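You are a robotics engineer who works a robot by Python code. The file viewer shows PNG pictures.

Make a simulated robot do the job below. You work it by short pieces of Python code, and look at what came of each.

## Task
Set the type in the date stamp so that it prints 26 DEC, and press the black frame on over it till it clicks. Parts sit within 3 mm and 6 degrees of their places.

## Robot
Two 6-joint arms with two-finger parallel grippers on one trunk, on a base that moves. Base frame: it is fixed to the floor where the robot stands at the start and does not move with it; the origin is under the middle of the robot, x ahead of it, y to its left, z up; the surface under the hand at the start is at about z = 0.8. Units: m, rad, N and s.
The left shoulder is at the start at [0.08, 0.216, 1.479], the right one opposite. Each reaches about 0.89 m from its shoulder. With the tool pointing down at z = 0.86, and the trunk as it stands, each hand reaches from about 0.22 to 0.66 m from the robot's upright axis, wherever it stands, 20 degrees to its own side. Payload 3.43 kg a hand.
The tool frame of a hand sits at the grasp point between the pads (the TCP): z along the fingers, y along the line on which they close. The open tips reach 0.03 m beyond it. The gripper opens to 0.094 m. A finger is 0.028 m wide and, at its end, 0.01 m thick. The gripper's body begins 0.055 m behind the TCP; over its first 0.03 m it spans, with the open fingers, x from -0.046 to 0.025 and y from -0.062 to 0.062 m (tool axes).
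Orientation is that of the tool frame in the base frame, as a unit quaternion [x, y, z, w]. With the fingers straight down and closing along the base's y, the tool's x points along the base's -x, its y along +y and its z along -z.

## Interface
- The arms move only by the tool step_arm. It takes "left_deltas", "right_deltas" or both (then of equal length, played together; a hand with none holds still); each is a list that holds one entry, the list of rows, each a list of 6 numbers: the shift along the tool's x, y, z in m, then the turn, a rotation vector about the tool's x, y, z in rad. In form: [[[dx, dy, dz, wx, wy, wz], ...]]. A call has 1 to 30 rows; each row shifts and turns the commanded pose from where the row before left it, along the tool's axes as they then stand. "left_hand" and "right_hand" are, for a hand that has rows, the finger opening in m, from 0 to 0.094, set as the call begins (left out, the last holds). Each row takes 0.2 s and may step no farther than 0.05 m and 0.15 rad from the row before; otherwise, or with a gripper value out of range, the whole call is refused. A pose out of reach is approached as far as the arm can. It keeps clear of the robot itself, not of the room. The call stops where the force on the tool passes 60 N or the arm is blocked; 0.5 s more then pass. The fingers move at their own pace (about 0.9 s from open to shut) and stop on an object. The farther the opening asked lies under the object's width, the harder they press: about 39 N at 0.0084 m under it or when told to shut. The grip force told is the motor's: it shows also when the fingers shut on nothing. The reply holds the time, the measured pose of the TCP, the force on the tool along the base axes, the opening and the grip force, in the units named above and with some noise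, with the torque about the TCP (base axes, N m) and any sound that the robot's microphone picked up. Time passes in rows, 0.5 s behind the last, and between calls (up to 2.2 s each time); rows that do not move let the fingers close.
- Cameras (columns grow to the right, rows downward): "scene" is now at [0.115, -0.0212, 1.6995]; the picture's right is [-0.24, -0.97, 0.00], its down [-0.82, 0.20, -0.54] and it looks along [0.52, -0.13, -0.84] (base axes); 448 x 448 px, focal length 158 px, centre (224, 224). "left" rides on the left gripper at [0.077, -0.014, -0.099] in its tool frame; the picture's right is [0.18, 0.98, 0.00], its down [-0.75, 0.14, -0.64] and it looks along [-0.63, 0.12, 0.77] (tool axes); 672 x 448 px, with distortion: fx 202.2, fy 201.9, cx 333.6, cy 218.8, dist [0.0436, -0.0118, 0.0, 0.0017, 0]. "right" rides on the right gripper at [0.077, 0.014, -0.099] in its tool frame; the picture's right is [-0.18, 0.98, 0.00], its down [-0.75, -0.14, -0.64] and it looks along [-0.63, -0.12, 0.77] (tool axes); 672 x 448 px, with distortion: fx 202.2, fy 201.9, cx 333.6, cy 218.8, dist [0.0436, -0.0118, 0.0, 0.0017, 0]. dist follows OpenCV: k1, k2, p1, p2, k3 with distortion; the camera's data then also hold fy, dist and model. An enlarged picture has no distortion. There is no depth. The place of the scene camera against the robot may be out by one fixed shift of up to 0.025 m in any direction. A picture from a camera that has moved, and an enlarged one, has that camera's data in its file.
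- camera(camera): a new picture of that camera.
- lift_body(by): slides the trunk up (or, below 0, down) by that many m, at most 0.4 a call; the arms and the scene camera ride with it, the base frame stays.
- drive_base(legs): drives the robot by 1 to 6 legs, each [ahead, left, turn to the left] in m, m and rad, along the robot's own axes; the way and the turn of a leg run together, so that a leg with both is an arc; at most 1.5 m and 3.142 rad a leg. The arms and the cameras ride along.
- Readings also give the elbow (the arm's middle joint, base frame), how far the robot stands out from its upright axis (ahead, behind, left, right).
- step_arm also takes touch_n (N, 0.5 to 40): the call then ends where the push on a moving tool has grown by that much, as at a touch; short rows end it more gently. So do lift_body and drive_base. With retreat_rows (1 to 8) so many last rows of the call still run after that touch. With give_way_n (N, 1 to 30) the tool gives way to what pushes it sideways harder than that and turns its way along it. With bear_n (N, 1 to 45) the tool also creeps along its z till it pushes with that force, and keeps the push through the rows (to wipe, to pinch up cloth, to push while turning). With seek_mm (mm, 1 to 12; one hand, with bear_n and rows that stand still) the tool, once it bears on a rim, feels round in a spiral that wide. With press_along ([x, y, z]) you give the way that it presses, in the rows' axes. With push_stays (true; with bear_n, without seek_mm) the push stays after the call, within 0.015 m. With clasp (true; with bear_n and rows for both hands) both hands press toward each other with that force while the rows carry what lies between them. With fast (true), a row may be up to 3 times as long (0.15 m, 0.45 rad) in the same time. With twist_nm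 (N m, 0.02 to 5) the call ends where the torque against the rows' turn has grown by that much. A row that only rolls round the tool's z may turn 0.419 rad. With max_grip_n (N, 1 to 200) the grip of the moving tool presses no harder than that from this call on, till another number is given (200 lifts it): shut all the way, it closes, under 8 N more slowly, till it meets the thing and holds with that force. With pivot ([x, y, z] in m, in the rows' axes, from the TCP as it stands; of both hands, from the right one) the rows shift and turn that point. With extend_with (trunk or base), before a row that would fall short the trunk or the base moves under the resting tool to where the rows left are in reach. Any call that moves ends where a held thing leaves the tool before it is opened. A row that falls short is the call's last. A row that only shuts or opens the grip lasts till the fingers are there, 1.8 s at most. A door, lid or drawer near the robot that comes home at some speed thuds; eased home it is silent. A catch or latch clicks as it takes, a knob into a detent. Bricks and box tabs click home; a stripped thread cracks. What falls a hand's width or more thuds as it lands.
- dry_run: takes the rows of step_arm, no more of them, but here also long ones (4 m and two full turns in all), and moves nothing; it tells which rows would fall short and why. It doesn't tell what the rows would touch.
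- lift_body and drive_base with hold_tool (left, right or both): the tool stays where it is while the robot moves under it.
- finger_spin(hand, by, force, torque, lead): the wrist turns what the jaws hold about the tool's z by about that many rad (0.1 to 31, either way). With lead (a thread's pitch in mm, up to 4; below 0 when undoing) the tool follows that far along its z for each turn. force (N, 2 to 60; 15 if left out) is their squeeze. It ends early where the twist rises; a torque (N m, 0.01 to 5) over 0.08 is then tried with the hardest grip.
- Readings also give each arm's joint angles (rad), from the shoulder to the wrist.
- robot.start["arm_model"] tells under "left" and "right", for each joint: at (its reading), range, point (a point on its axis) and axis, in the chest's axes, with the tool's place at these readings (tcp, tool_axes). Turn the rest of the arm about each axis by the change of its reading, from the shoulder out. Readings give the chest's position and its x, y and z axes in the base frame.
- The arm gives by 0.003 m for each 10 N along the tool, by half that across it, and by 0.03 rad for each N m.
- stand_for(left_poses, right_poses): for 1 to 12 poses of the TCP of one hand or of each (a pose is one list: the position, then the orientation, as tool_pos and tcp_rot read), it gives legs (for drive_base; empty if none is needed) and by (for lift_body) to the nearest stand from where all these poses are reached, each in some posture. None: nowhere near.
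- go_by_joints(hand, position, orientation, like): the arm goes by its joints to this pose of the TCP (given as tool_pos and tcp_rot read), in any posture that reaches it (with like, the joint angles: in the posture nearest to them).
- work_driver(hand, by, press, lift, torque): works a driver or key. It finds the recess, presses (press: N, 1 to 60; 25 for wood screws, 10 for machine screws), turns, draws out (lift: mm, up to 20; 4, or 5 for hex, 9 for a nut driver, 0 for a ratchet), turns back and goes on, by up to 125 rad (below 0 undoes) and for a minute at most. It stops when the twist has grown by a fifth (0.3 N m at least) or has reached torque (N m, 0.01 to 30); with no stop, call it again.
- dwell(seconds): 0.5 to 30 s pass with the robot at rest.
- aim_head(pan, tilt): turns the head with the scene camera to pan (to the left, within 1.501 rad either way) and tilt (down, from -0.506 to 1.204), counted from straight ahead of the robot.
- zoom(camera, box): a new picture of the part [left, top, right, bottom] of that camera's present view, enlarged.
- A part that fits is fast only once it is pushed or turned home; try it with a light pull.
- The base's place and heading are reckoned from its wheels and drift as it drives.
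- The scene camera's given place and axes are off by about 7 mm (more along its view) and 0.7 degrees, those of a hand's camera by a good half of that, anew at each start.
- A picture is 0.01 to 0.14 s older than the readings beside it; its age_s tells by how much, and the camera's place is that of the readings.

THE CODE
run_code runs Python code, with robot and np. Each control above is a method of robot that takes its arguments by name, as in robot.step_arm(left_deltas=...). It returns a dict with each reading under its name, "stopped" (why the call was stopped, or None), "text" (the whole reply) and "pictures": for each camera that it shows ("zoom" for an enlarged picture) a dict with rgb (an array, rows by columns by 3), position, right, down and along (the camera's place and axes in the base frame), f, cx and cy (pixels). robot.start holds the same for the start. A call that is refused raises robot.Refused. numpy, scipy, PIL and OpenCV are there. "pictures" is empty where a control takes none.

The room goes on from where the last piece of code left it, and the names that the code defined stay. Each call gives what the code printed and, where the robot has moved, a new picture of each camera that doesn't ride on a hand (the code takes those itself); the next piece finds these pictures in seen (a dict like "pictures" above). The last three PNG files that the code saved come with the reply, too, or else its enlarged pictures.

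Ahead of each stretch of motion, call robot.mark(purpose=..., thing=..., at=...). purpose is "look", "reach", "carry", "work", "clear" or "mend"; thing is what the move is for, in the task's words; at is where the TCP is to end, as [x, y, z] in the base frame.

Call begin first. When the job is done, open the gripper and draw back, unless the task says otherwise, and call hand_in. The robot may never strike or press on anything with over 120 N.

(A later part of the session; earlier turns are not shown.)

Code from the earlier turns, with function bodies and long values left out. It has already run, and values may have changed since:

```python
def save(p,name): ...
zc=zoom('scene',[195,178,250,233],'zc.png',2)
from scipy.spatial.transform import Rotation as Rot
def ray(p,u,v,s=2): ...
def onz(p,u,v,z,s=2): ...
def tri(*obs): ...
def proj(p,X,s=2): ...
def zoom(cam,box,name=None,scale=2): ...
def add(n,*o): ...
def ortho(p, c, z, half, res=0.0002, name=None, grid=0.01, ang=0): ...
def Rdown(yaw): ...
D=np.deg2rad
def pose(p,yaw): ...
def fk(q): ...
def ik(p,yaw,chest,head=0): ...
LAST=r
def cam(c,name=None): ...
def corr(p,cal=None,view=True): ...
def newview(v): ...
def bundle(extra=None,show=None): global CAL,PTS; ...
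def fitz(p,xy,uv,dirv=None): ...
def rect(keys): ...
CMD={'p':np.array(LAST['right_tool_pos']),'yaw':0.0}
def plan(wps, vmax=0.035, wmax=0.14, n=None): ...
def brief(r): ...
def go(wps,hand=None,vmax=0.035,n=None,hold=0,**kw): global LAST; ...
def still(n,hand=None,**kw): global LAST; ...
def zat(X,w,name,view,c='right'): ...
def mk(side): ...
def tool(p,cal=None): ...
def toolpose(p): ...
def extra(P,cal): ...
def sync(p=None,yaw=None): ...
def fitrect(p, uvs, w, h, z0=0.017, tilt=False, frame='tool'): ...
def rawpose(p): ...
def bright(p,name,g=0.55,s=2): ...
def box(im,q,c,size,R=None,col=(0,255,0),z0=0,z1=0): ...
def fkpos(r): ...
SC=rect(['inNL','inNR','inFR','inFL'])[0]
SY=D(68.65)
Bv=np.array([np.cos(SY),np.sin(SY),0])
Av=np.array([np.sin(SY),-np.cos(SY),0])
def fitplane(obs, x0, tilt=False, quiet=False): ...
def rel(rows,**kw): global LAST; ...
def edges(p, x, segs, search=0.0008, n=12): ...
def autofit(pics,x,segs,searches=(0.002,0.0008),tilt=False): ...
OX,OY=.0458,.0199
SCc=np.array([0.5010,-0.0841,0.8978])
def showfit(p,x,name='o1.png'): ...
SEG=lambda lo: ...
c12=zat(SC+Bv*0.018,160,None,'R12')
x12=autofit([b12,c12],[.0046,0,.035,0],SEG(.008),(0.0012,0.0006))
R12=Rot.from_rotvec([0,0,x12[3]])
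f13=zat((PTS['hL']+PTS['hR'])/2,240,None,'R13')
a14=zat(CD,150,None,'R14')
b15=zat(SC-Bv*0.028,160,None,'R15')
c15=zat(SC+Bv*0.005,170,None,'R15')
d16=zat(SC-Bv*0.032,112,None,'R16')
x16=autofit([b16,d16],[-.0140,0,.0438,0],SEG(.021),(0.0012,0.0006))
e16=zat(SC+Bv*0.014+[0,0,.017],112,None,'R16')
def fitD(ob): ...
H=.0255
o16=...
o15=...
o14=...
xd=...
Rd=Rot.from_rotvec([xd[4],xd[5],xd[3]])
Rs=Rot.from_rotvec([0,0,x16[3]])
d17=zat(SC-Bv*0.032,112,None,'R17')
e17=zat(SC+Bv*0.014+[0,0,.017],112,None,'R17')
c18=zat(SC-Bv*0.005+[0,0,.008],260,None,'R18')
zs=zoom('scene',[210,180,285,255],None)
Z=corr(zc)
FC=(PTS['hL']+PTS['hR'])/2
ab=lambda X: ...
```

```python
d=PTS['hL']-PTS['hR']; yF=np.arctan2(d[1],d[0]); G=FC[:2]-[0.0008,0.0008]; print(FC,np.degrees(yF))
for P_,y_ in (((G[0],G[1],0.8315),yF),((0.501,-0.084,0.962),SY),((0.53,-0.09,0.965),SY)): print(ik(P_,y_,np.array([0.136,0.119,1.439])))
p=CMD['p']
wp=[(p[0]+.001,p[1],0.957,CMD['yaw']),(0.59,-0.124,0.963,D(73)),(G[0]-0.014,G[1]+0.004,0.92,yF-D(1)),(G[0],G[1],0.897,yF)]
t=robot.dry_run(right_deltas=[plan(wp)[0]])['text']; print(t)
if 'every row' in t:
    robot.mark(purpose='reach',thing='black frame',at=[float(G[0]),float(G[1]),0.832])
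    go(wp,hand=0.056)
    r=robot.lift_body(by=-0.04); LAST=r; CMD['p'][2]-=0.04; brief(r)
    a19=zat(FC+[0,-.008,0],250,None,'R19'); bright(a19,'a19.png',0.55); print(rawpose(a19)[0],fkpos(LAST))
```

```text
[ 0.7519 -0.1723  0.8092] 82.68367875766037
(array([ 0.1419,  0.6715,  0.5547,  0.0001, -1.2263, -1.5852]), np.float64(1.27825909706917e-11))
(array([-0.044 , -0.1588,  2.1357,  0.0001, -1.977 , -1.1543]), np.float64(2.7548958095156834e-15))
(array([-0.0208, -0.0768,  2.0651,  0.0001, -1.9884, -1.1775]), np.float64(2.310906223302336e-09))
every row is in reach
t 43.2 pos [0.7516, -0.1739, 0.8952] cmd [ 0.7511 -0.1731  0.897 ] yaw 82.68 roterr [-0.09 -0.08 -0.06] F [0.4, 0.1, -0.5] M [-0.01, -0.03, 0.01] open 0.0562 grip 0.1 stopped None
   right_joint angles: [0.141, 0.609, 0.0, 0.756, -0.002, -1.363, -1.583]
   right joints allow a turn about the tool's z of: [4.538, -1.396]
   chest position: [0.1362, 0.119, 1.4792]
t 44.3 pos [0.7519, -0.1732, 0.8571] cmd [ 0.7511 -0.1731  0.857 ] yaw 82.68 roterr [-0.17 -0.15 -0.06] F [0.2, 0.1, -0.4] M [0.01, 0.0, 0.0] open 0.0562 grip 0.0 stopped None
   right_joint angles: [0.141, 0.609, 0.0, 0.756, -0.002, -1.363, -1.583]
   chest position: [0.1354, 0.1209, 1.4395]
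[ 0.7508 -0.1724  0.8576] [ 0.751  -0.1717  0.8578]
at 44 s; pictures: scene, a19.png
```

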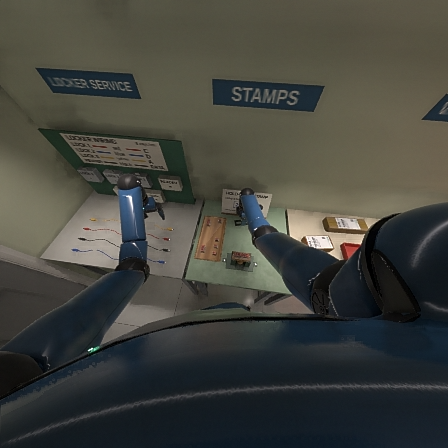

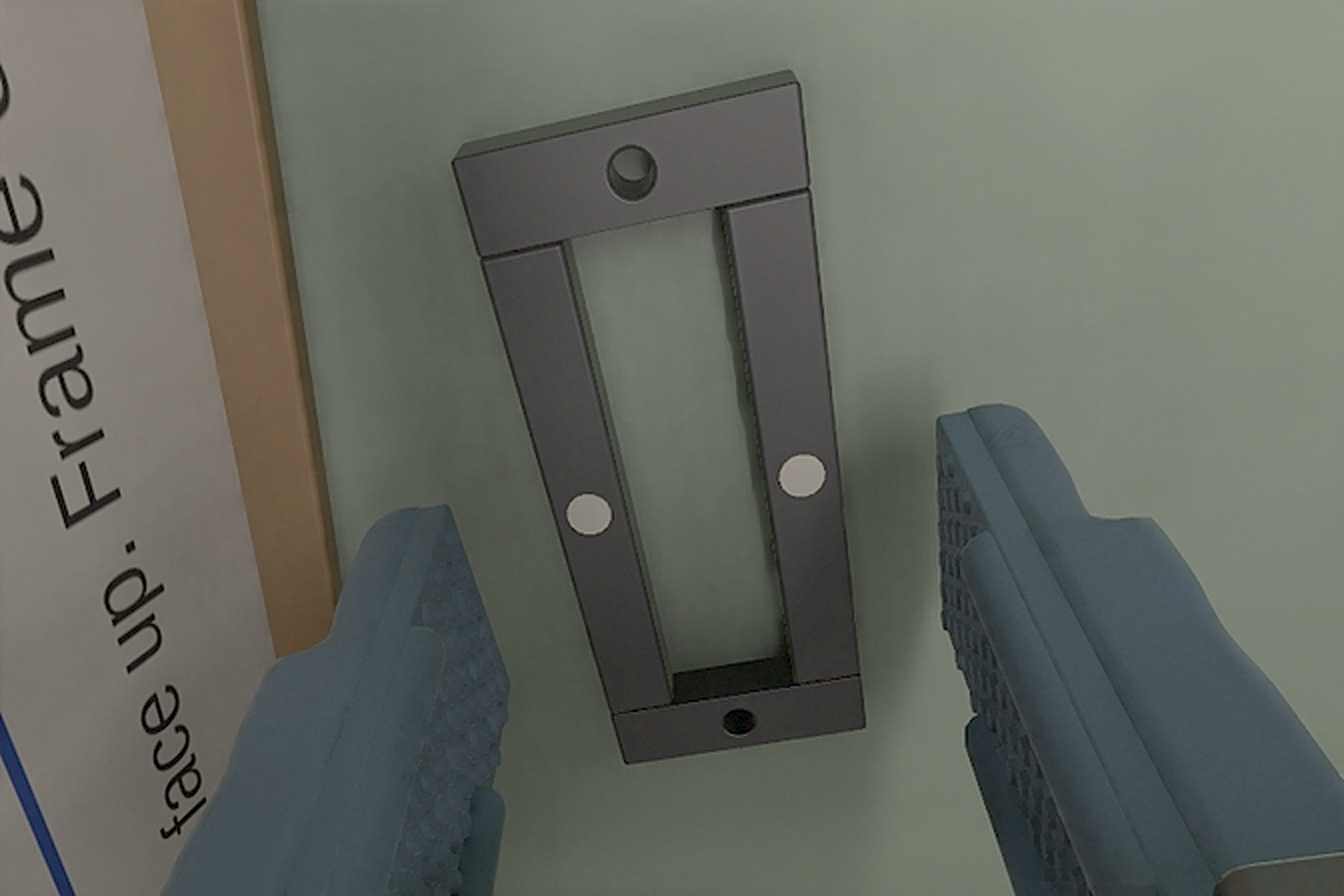

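```python
HX=.04045
ob=[(a19,632,172,HX,0,0),(a19,739,721,-HX,0,0),(a19,451,161,OX,-OY,0),(a19,800,82,OX,OY,0),(a19,625,765,-OX,-OY,0),(a19,866,728,-OX,OY,0),(a19,589,514,0,-.0147,0),(a19,802,475,0,.0147,0)]
xF=fitplane(ob,[0,0,.048]); fitplane(ob,[0,0,.048],True)
q=tool(a19)
for uv in [(563,242),(725,207),(672,703),(794,684),(607,175),(658,170)]: print(1000*(onz(q,*uv,xF[2])-xF[:3]))
for h in (.008,.009,.010): print(h,1000*(onz(q,730,666,xF[2]+h)-xF[:3]),1000*(onz(q,630,105,xF[2]+h)-xF[:3]))
```

```text
centre [ 0.22 -0.77 48.25] rot deg [-0.4] res mm [ 0.23  0.04  0.09  0.03 -0.02  0.1  -0.   -0.07  0.01  0.11  0.01 -0.09 -0.17 -0.17 -0.15  0.05]
centre [ 0.26 -0.76 48.13] rot deg [-0.4   0.    0.11] res mm [ 0.24  0.04  0.08  0.03 -0.02  0.13 -0.   -0.1  -0.01  0.11 -0.01 -0.09 -0.15 -0.15 -0.13  0.04]
[34.8748 -9.7808  0.    ]
[35.0494  9.5907  0.    ]
[-34.7814  -9.5328   0.    ]
[-34.7369   9.7606   0.    ]
[40.9152 -3.1102  0.    ]
[40.3283  2.6963  0.    ]
0.008 [-35.1538   0.0596   8.    ] [46.0067  0.4829  8.    ]
0.009 [-35.8651   0.0049   9.    ] [45.8493  0.4311  9.    ]
0.01 [-36.5765  -0.0499  10.    ] [45.6919  0.3792 10.    ]
at 44 s; pictures: none, as the robot has not moved
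```

```python
dz=0.0247
rel([[xF[0]*a,xF[1]*a,dz*b,0,0,xF[3]*a] for a,b in ((.3,.2),(.3,.2),(.3,.2),(.1,.2),(0,.13),(0,.07))],touch_n=4)
a20=zat(FC+[0,-.008,0],290,None,'R20'); bright(a20,'a20.png',0.55)
still(1,hand=0.0,max_grip_n=35)
b20=zat(FC+[0,-.008,0],290,None,'R20'); bright(b20,'b20.png',0.55)
```

```text
t 45.9 pos [0.7522, -0.1729, 0.831] cmd [ 0.7519 -0.1734  0.8323] yaw 83.09 roterr [-0.16  0.01  0.02] F [-0.4, -0.2, 1.0] M [0.0, 0.02, 0.0] open 0.0562 grip 0.0 stopped None
   right_joint angles: [0.143, 0.675, 0.0, 0.548, -0.002, -1.222, -1.592]
   right joints allow a turn about the tool's z of: [4.538, -1.396]
   chest position: [0.1361, 0.1194, 1.4389]
t 47.0 pos [0.7523, -0.1728, 0.8309] cmd [ 0.7519 -0.1734  0.8323] yaw 83.09 roterr [-0.24  0.1   0.02] F [-0.5, 0.5, 1.3] M [-0.05, 0.03, -0.03] open 0.0391 grip 32.0 stopped None
   right_mean force: [0.2, 0.07, 0.34]
   right_joint angles: [0.141, 0.679, 0.0, 0.541, -0.003, -1.22, -1.592]
   right joints allow a turn about the tool's z of: [4.538, -1.396]
   chest position: [0.136, 0.1195, 1.4389]
at 47 s; pictures: scene, a20.png, b20.png
```

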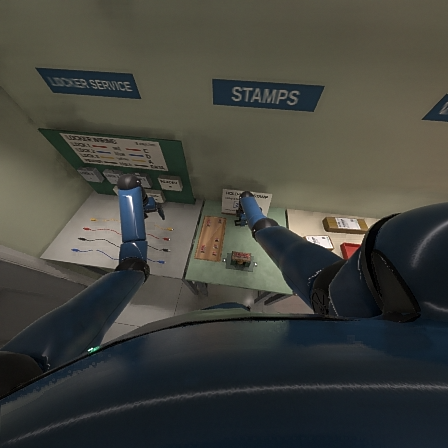

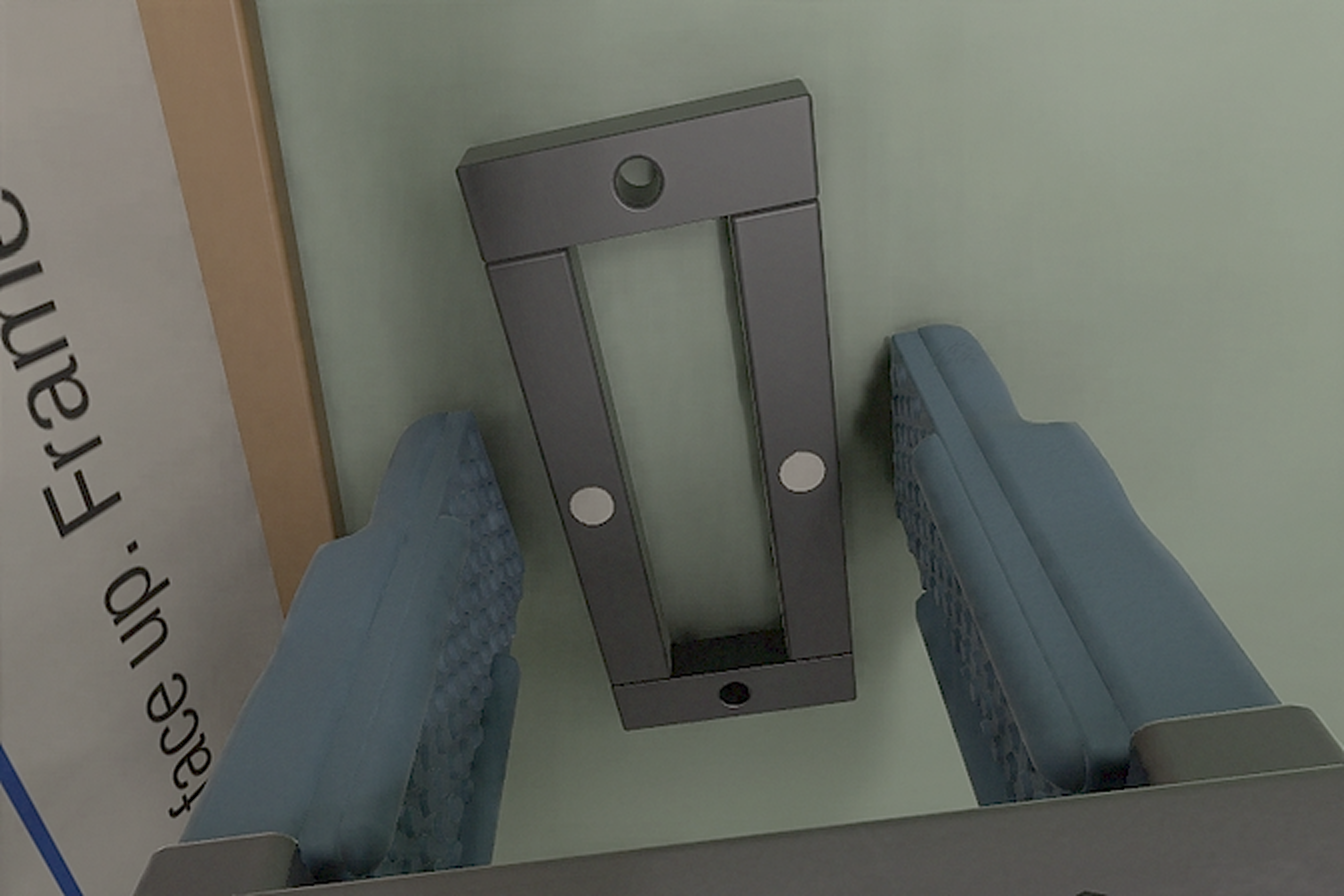

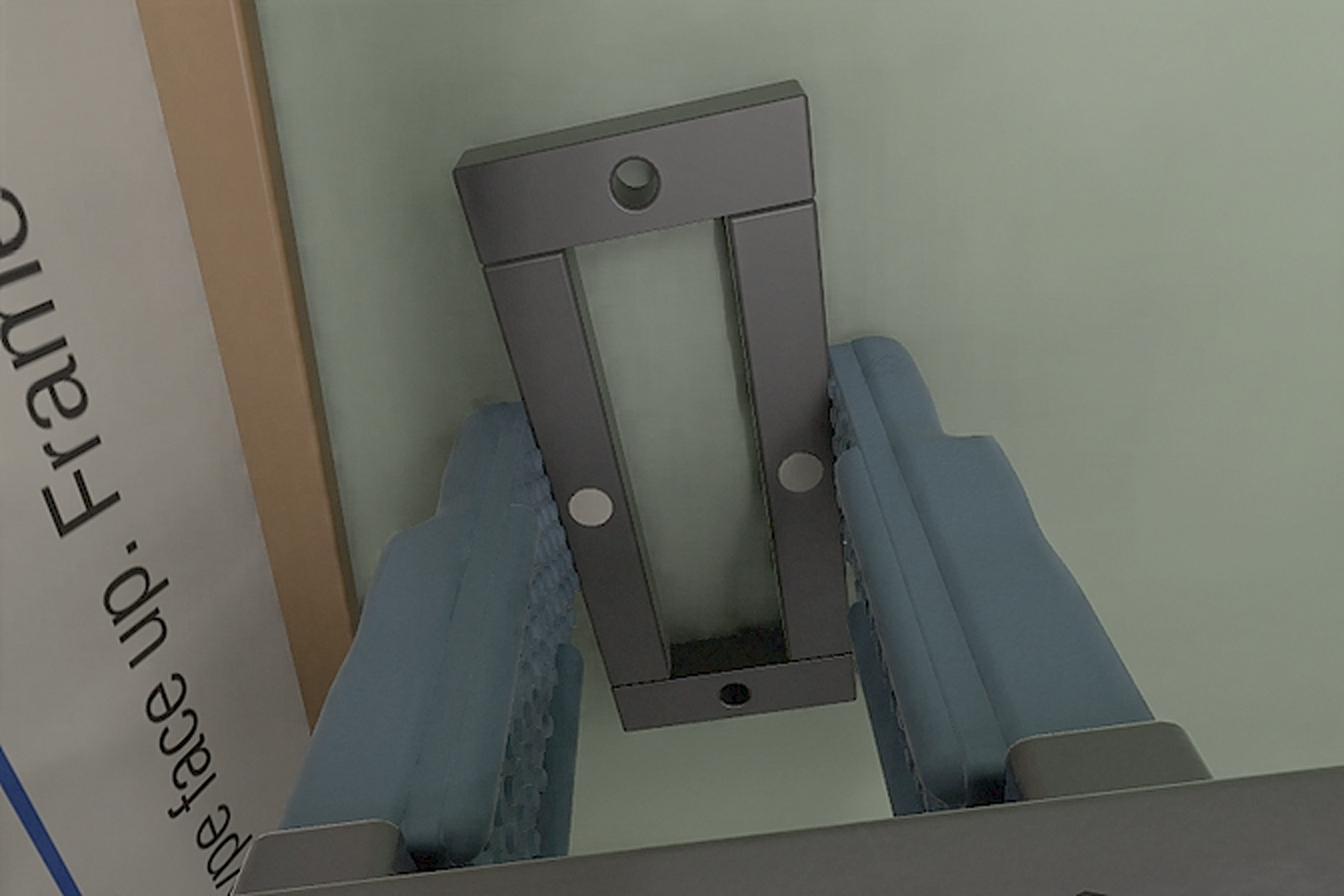

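```python
ob=[(b20,635,183,HX,0,0),(b20,735,694,-HX,0,0),(b20,452,170,OX,-OY,0),(b20,807,94,OX,OY,0),(b20,624,731,-OX,-OY,0),(b20,857,700,-OX,OY,0),(b20,590,507,0,-.0147,0),(b20,801,471,0,.0147,0)]
xF=fitplane(ob,[0,0,.023],True)
T=SCc+Bv*xF[0]+Av*xF[1]
p=CMD['p']
wp=[(p[0]-.005,p[1]+.002,0.865,CMD['yaw']),(0.61,-0.122,0.955,D(73.5)),(T[0]+0.014,T[1]-0.005,0.961,D(69)),(T[0],T[1],0.952,SY)]
t=robot.dry_run(right_deltas=[plan(wp)[0]])['text']; print(t)
if 'every row' in t:
    robot.mark(purpose='carry',thing='black frame',at=[float(T[0]),float(T[1]),0.931])
    go(wp,vmax=0.03)
    a21=zat(SC-Bv*0.008+[0,0,.026],310,None,'R21'); bright(a21,'a21.png',0.6); print(rawpose(a21)[0],fkpos(LAST))
    b21=zat(SC-Bv*0.03+[0,0,.015],170,None,'R21'); bright(b21,'b21.png',0.6)
    c21=zat(SC+Bv*0.02+[0,0,.02],140,None,'R21'); bright(c21,'c21.png',0.6)
```

```text
centre [-0.39 -0.   22.94] rot deg [-0.18 -0.27  0.17] res mm [ 0.17  0.02 -0.07  0.07  0.02  0.24  0.04 -0.17  0.12  0.06  0.04 -0.07 -0.26 -0.25 -0.07  0.09]
every row is in reach
t 50.0 pos [0.4999, -0.0865, 0.9511] cmd [ 0.5009 -0.0845  0.952 ] yaw 68.65 roterr [0.   0.   0.16] F [-0.8, -0.3, 0.6] M [0.02, -0.02, -0.01] open 0.0391 grip 31.9 stopped None
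   right_joint angles: [-0.04, -0.169, 0.0, 2.11, 0.0, -1.937, -1.161]
   right joints allow a turn about the tool's z of: [4.014, -1.745]
   chest position: [0.1359, 0.1195, 1.4389]
[ 0.5013 -0.0854  0.9516] [ 0.5009 -0.085   0.951 ]
at 50 s; pictures: scene, a21.png, b21.png, c21.png
```

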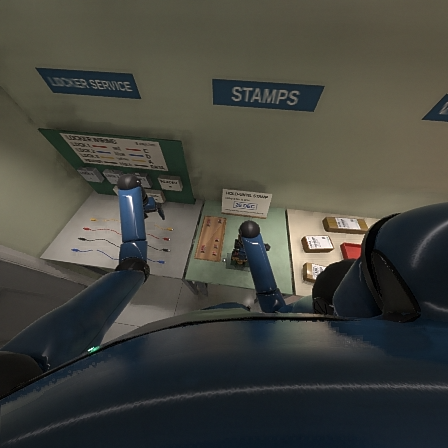

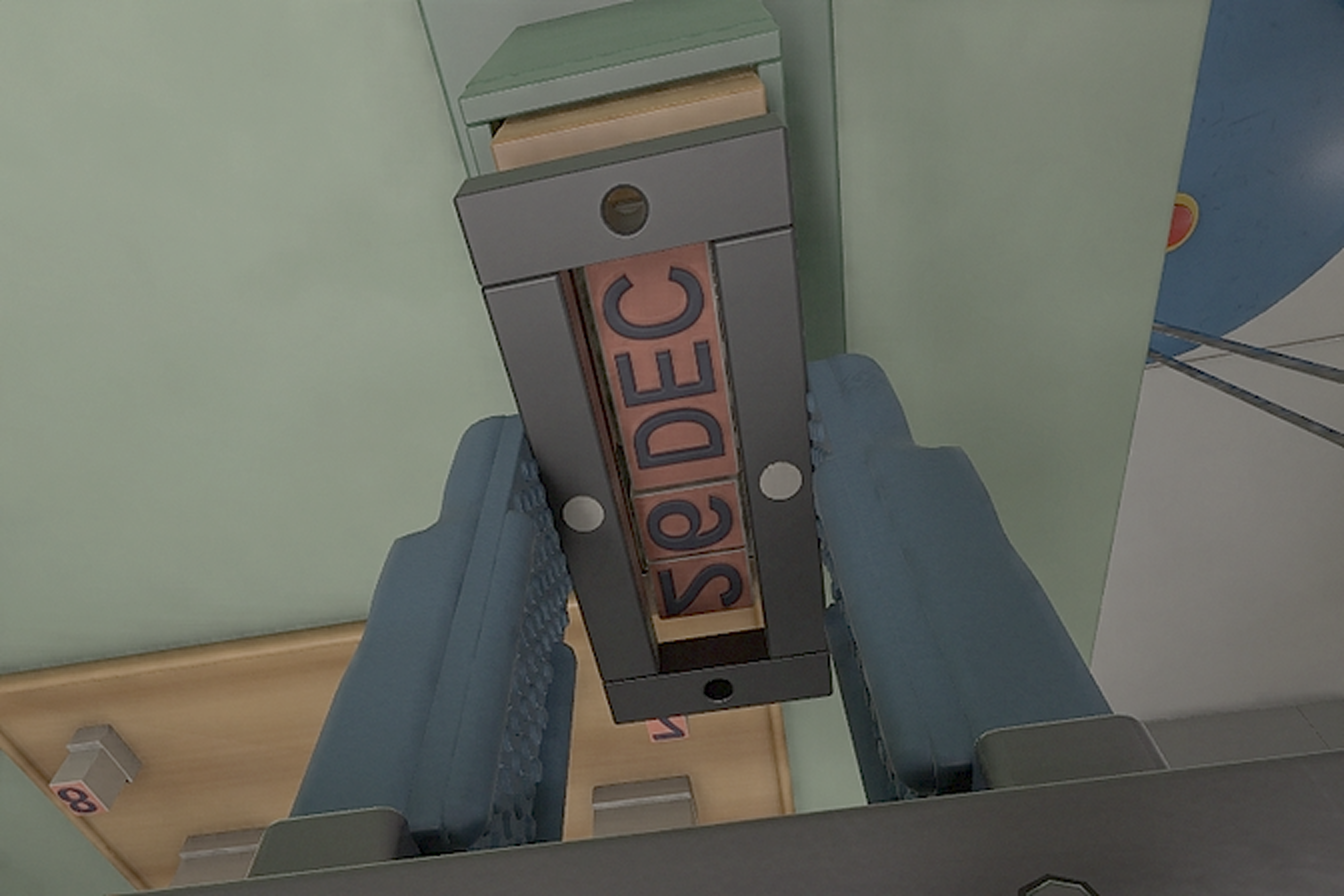

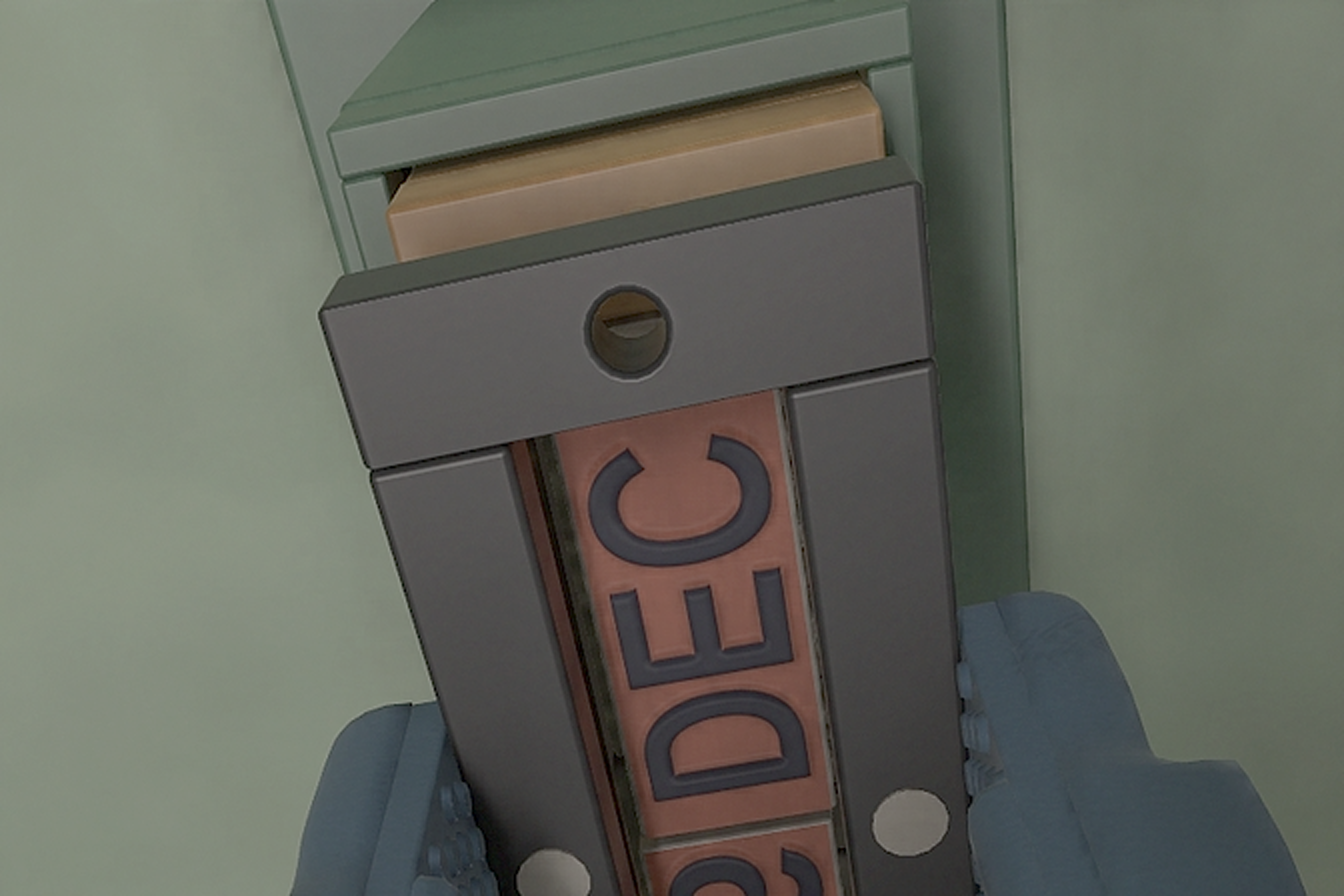

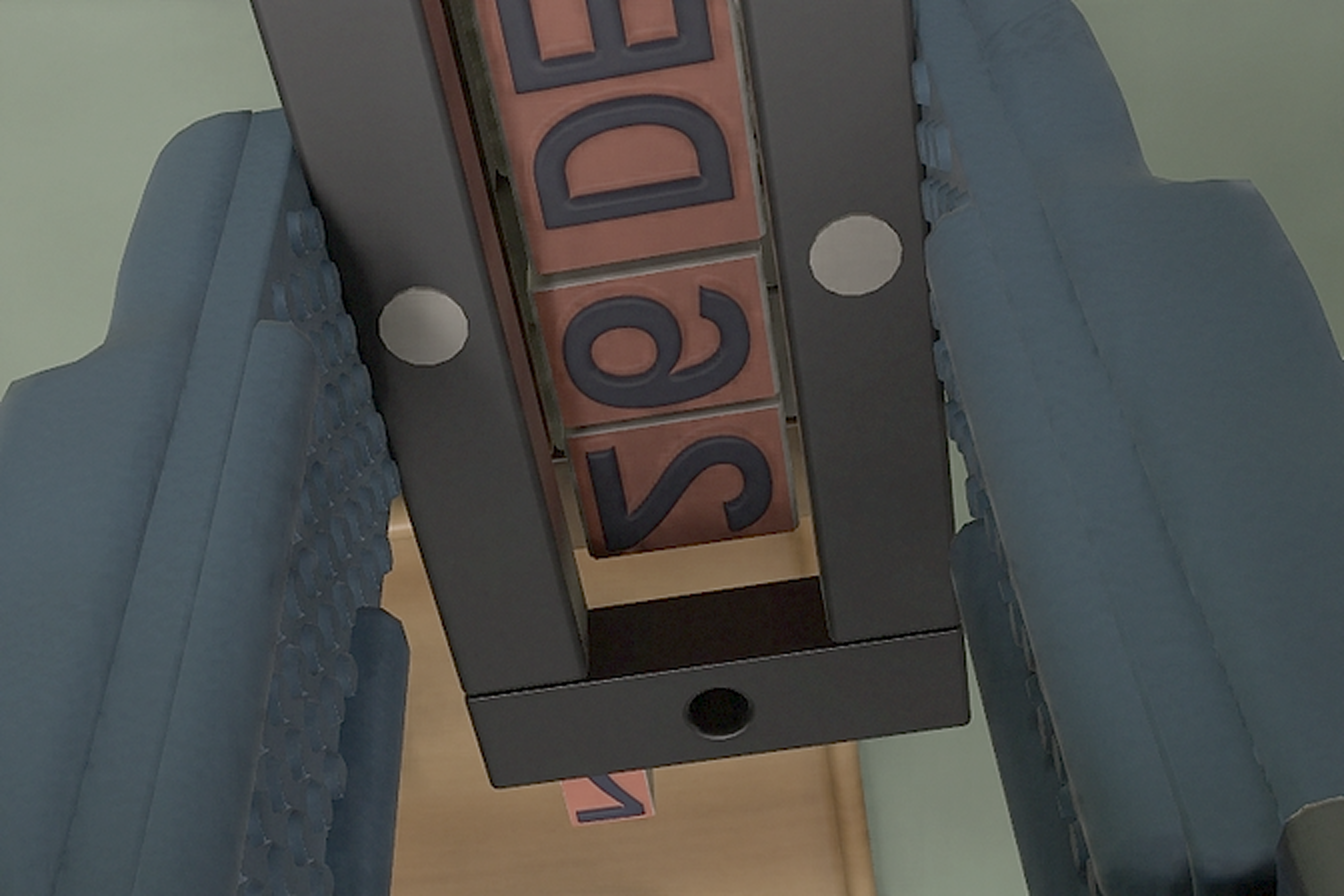

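```python
x18=fitplane([(c18,454,143,OX,-OY,0),(c18,796,78,OX,OY,0),(c18,607,672,-OX,-OY,0),(c18,835,643,-OX,None,0),(c18,480,231,.0347,-OY,0),(c18,804,172,.0347,OY,0),(c18,594,627,-.0347,-OY,0),(c18,628,173,.0404,0,-.0075)],[-.014,0,.035])
R18=Rot.from_rotvec([0,0,x18[3]])
M=[R18.inv().apply(onz(tool(c18),*uv,x18[2]-.0173)-x18[:3]) for uv in [(663,690),(776,674),(627,552),(759,535),(563,282),(724,254)]]
print(np.array(M)*1000)
ob=[(b21,386,215,OX,-OY,0),(b21,881,108,OX,OY,0),(c21,590,560,*M[0]),(c21,799,529,*M[1]),(c21,530,291,*M[2]),(c21,761,249,*M[3])]
x21=fitplane(ob,[0,0,.054])
ob=[(b21,628,332,HX,0,0),(c21,719,712,-HX,0,0),(b21,317,314,OX,-OY,0),(b21,920,181,OX,OY,0),(c21,493,790,-OX,-OY,0),(c21,971,723,-OX,OY,0),(c21,423,326,0,-.0148,0),(c21,855,255,0,.0148,0)]
xF=fitplane(ob,[0,0,.023],True)
print(1000*(x21[:3]-xF[:3]),np.degrees(x21[3]-xF[3]))
```

```text
centre [-14.56  -0.41  35.07] rot deg [0.27] res mm [-0.21 -0.15 -0.32  0.12  0.16  0.04 -0.07 -0.09 -0.06 -0.11  0.18 -0.03  0.02  0.67 -0.15]
[[-33.1484  -8.6027 -17.3   ]
 [-32.8364   8.4074 -17.3   ]
 [ -5.5252  -8.9631 -17.3   ]
 [ -5.8744   8.7097 -17.3   ]
 [ 34.0521  -8.7837 -17.3   ]
 [ 34.0275   9.0894 -17.3   ]]
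centre [-1.19  0.12 53.35] rot deg [0.29] res mm [-0.06  0.03  0.12  0.06  0.27 -0.36  0.04  0.25 -0.56  0.06  0.19 -0.05]
centre [-0.56 -0.06 23.06] rot deg [-0.23  0.05  0.04] res mm [ 0.25  0.03 -0.04 -0.03 -0.08  0.13  0.09 -0.09  0.03  0.09  0.08 -0.06 -0.08 -0.04 -0.23 -0.03]
[-0.631   0.1784 30.2955] 0.5213053309268892
at 50 s; pictures: none, as the robot has not moved
```

```python
r=rel([[-.0004,.00015,.002,0,0,D(.4)],[0,0,.002,0,0,0],[0,0,.002,0,0,0]]+[[0,0,.003,0,0,0]]*3+[[0,0,.002,0,0,0]]*2+[[0,0,.001,0,0,0]]*5,touch_n=3)
a22=zat(SC-Bv*0.008+[0,0,.01],310,None,'R22'); bright(a22,'a22.png',0.6); print(rawpose(a22)[0],fkpos(LAST))
b22=zat(SC-Bv*0.036+[0,0,.005],140,None,'R22'); bright(b22,'b22.png',0.6)
```

```text
t 53.0 pos [0.5015, -0.0838, 0.9292] cmd [ 0.5009 -0.084   0.928 ] yaw 68.25 roterr [ 0.    0.   -0.01] F [-0.6, -0.3, -1.5] M [0.0, -0.02, -0.02] open 0.0387 grip 32.1 stopped stopped in row 13 (right hand): the force on the tool changed by as much as was asked; the commanded pose now lies on the row's line, as far along as the tool got
   right_joint angles: [-0.044, -0.182, 0.0, 2.056, 0.0, -1.873, -1.15]
   right joints allow a turn about the tool's z of: [4.014, -1.745]
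   chest position: [0.1361, 0.1194, 1.4388]
   heard: snap
   stopped in row 13 (right hand): the force on the tool changed by as much as was asked; the commanded pose now lies on the row's line, as far along as the tool got
[ 0.5021 -0.0837  0.931 ] [ 0.5003 -0.0839  0.9303]
at 53 s; pictures: scene, a22.png, b22.png
```

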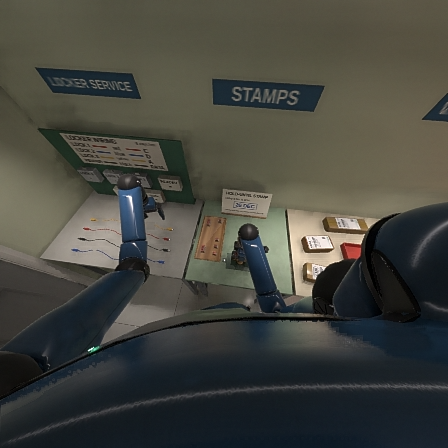

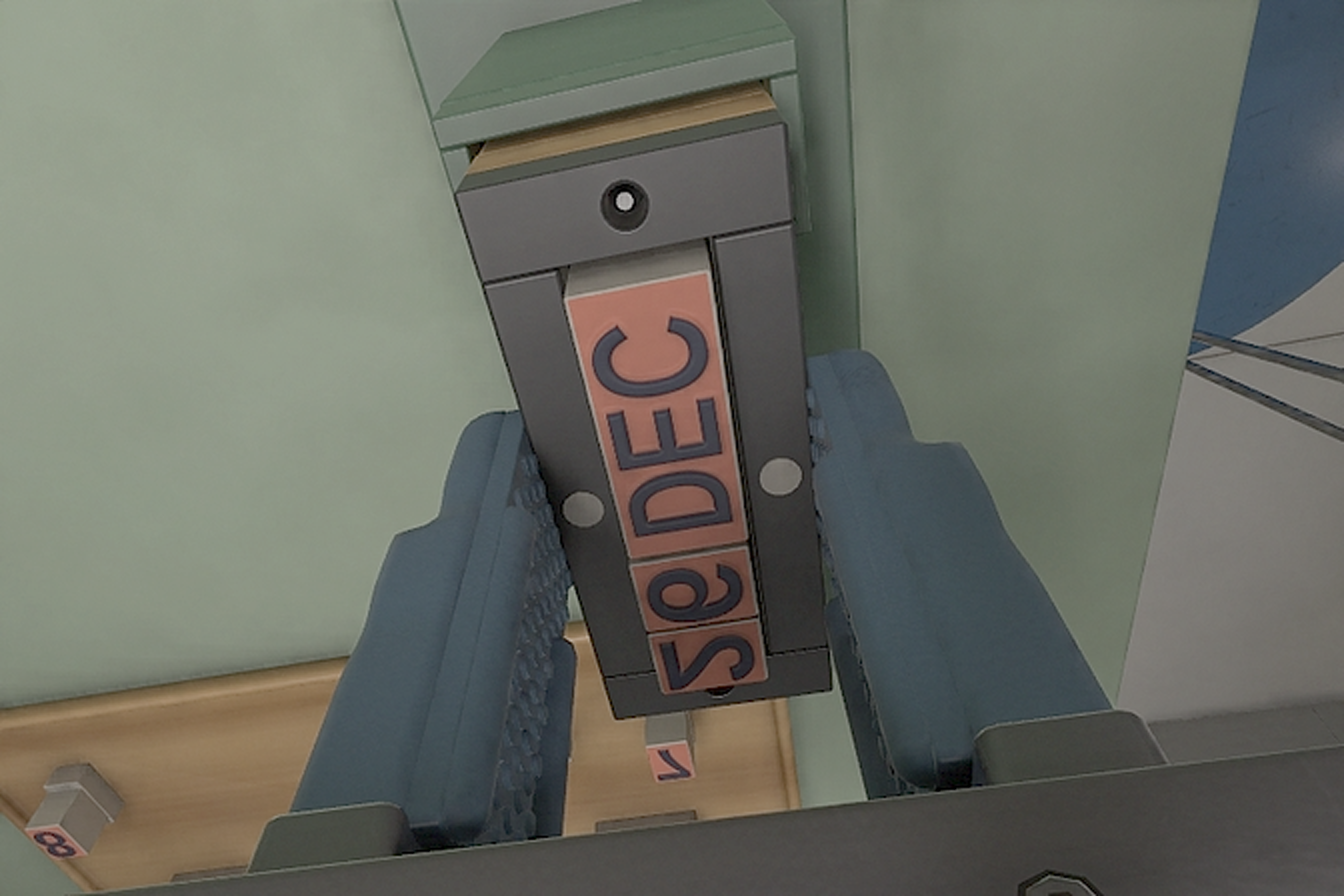

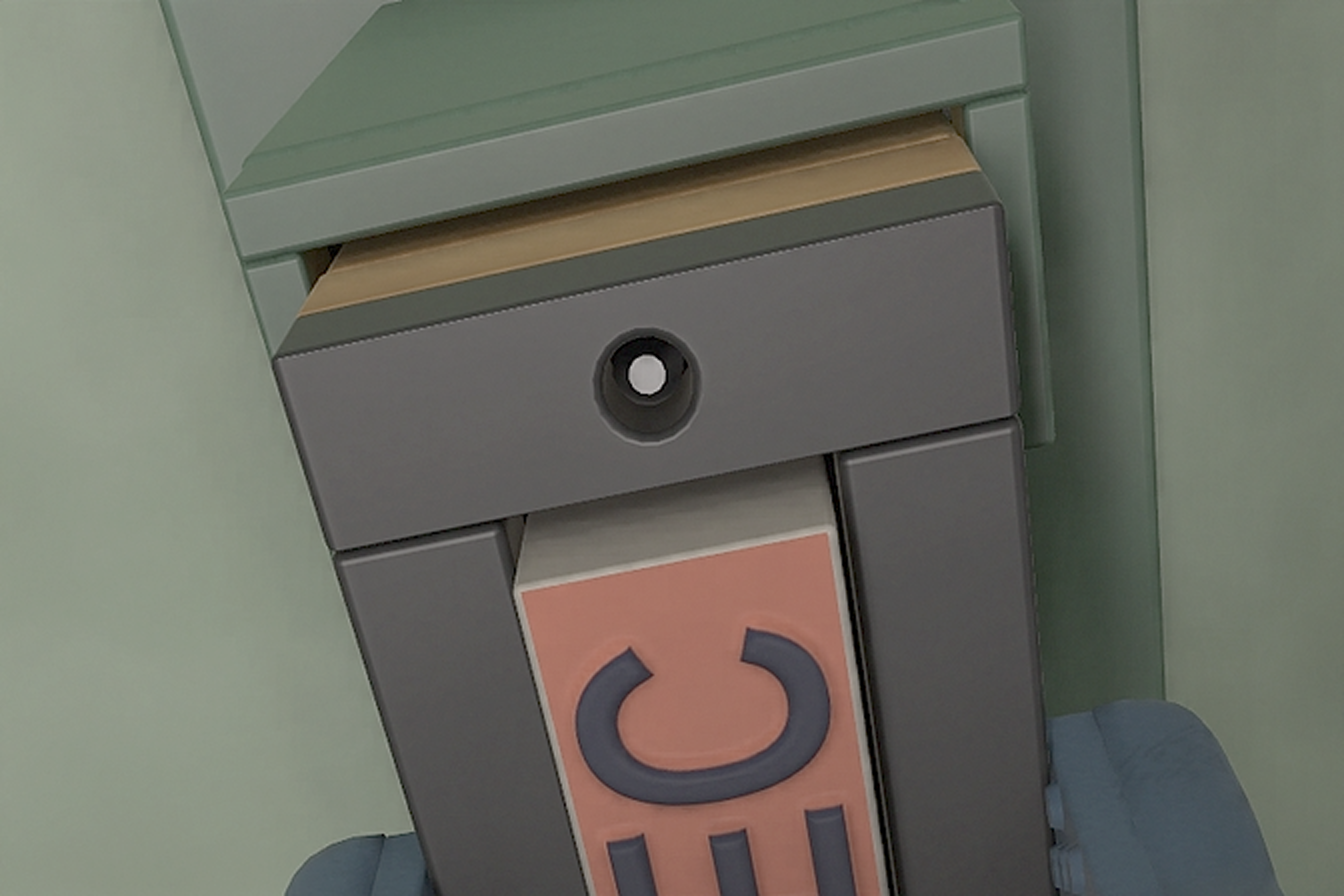

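```python
CMD['p'][2]=0.9303
robot.mark(purpose='work',thing='black frame',at=[0.501,-0.084,0.929])
r=still(4,bear_n=15); print(r['text'])
b23=zat(SC-Bv*0.036+[0,0,.005],140,None,'R23'); bright(b23,'b23.png',0.6); print(rawpose(b23)[0],fkpos(LAST))
g23=zat(SC,40,None,'S1',c='scene'); bright(g23,'g23.png',0.6)
```

```text
t 54.0 pos [0.5015, -0.0836, 0.9287] cmd [ 0.5009 -0.084   0.9303] yaw 68.25 roterr [-0.16  0.03 -0.01] F [-1.1, -1.9, 15.8] M [-0.06, 0.21, -0.02] open 0.0387 grip 32.4 stopped None
   right_mean force: [-0.88, -1.02, 13.17]
   right_joint angles: [-0.044, -0.178, 0.0, 2.049, -0.002, -1.871, -1.15]
   right joints allow a turn about the tool's z of: [4.014, -1.745]
   chest position: [0.1349, 0.1201, 1.4383]
t: 54.0
left_tool_pos: [0.7439, 0.3106, 1.0385]
left_tcp_rot: [0.001, 1.0, 0.0, 0.0]
left_contact_force: [-0.5, 0.0, -0.9]
left_mean force: [-0.06, 0.09, 0.03]
left_moment: [0.0, 0.02, -0.04]
left_opening: 0.0939
left_grip_force: 0.0
left_joint angles: [-0.044, 0.555, 0.0, 1.422, 0.0, -1.979, 0.044]
left_elbow: [0.4392, 0.3229, 1.1489]
right_tool_pos: [0.5015, -0.0836, 0.9287]
right_tcp_rot: [-0.561, 0.828, -0.001, -0.001]
right_contact_force: [-1.1, -1.9, 15.8]
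right_mean force: [-0.88, -1.02, 13.17]
right_moment: [-0.06, 0.21, -0.02]
right_opening: 0.0387
right_grip_force: 32.4
right_joint angles: [-0.044, -0.178, 0.0, 2.049, -0.002, -1.871, -1.15]
right_elbow: [0.1893, -0.0945, 1.0753]
right joints allow a turn about the tool's z of: [4.014, -1.745]
trunk travel left (down, up): [-0.771, 0.069]
robot x, y, heading: [0.1402, 0.1182, -0.003]
stands out: [0.653, 0.405, 0.382, 0.382]
chest position: [0.1349, 0.1201, 1.4383]
chest axes: [[1.0, -0.001, 0.0009], [0.001, 1.0, -0.0004], [-0.0009, 0.0004, 1.0]]
head pan, tilt: [-0.246, 1.004]
[ 0.5016 -0.0837  0.9303] [ 0.5012 -0.0838  0.9293]
at 54 s; pictures: scene, b23.png, g23.png
```

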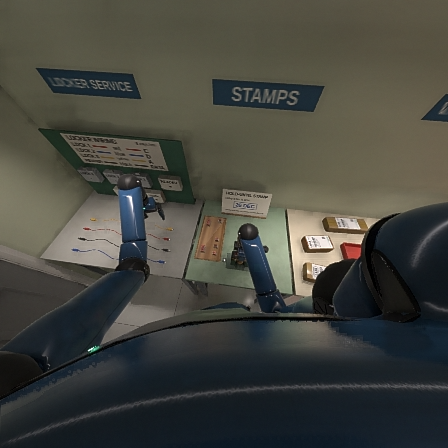

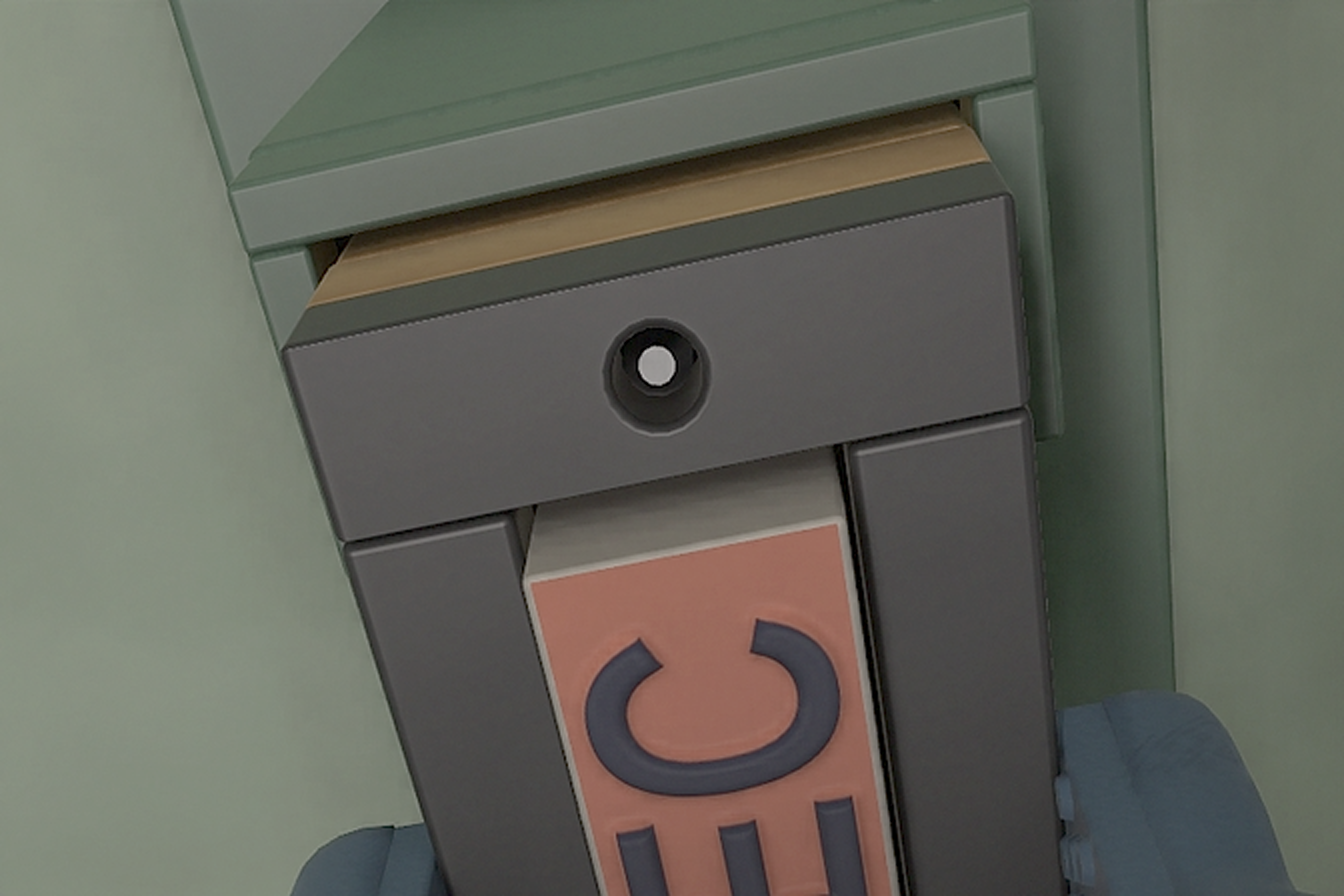

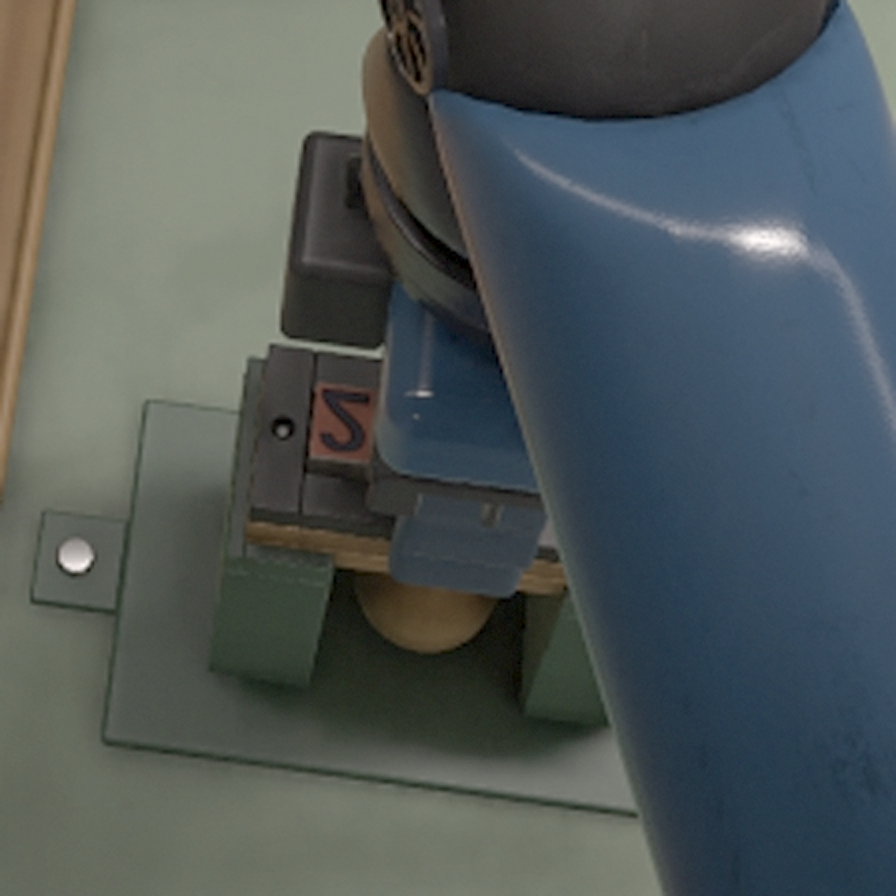

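```python
robot.mark(purpose='work',thing='black frame',at=[0.501,-0.084,0.932])
r=rel([[0,0,-.001,0,0,0],[0,0,-.001,0,0,0],[0,0,-.0005,0,0,0],[0]*6,[0]*6],touch_n=4)
b24=zat(SC-Bv*0.036+[0,0,.005],140,None,'R24'); bright(b24,'b24.png',0.6); print(rawpose(b24)[0],fkpos(LAST))
```

```text
t 54.9 pos [0.5019, -0.0837, 0.9287] cmd [ 0.5009 -0.084   0.9328] yaw 68.25 roterr [-0.16  0.03 -0.01] F [0.2, 0.1, 0.6] M [-0.05, 0.04, 0.0] open 0.0387 grip 31.8 stopped stopped in row 2 (right hand): the force on the tool changed by as much as was asked; the commanded pose now lies on the row's line, as far along as the tool got
   right_joint angles: [-0.044, -0.18, 0.0, 2.053, -0.002, -1.873, -1.15]
   right joints allow a turn about the tool's z of: [4.014, -1.745]
   chest position: [0.1364, 0.12, 1.4387]
   stopped in row 2 (right hand): the force on the tool changed by as much as was asked; the commanded pose now lies on the row's line, as far along as the tool got
[ 0.502  -0.0838  0.9303] [ 0.5013 -0.0837  0.9299]
at 55 s; pictures: scene, b24.png
```

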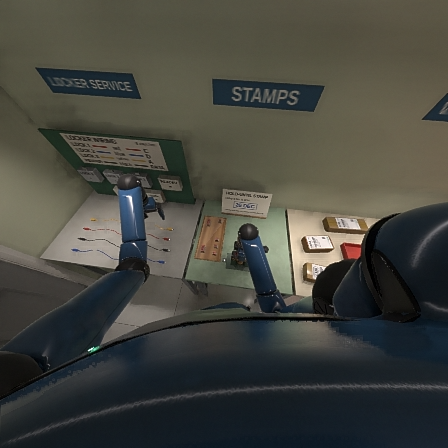

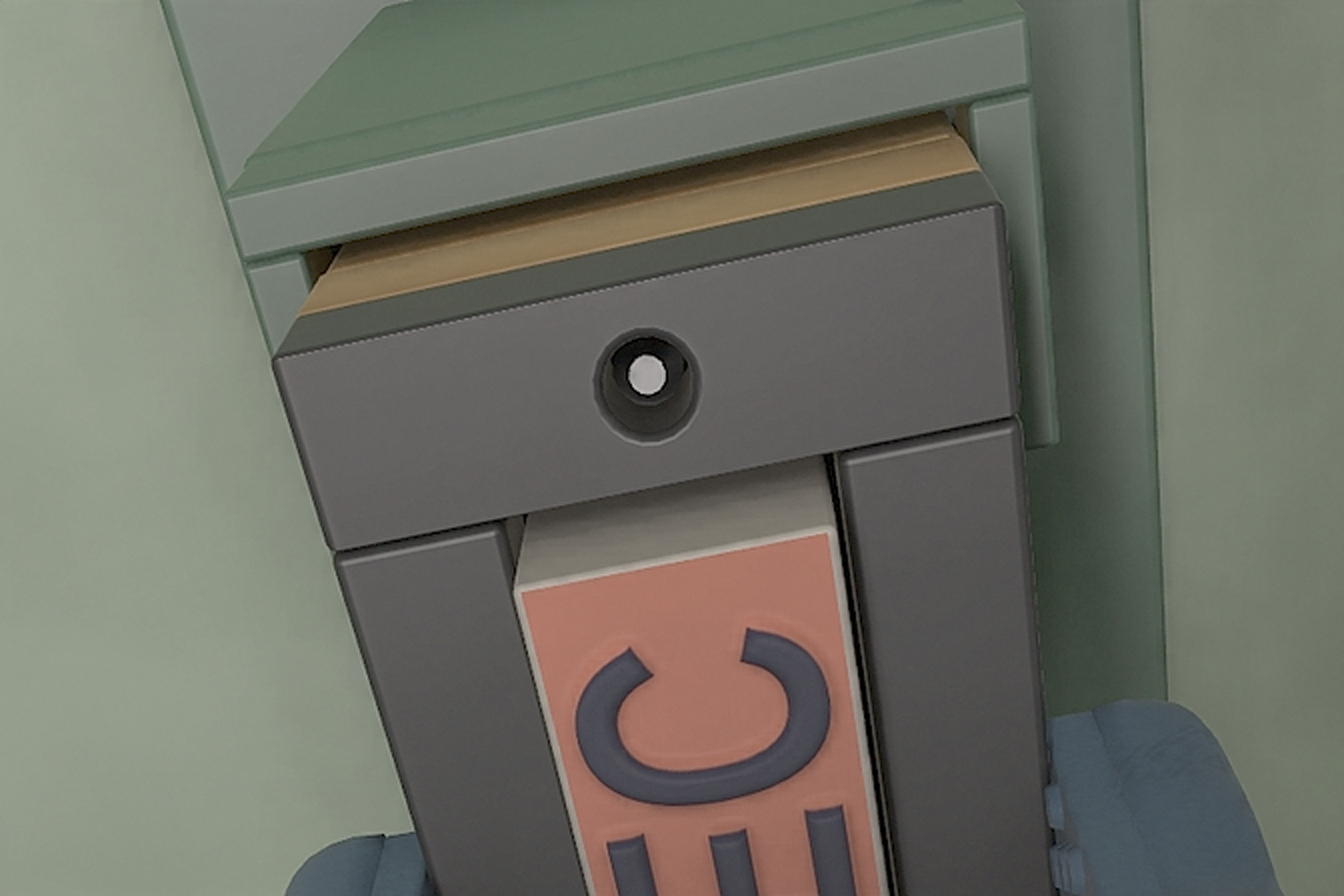

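```python
CMD['p'][2]=0.9300
r=rel([[0,0,-.001,0,0,0],[0,0,-.001,0,0,0],[0]*6,[0]*6],touch_n=5)
b25=zat(SC-Bv*0.036+[0,0,.005],140,None,'R25'); bright(b25,'b25.png',0.6); print(rawpose(b25)[0],fkpos(LAST))
```

```text
t 55.9 pos [0.5015, -0.0837, 0.9295] cmd [ 0.5009 -0.084   0.932 ] yaw 68.25 roterr [ 0.    0.   -0.01] F [-0.5, -0.2, -1.0] M [0.02, -0.01, -0.01] open 0.0387 grip 32.2 stopped None
   right_mean force: [0.35, 0.36, -1.8]
   right_joint angles: [-0.044, -0.182, 0.0, 2.056, 0.0, -1.873, -1.15]
   right joints allow a turn about the tool's z of: [4.014, -1.745]
   chest position: [0.1364, 0.12, 1.4388]
[ 0.5007 -0.0837  0.931 ] [ 0.5006 -0.0834  0.9303]
at 56 s; pictures: scene, b25.png
```

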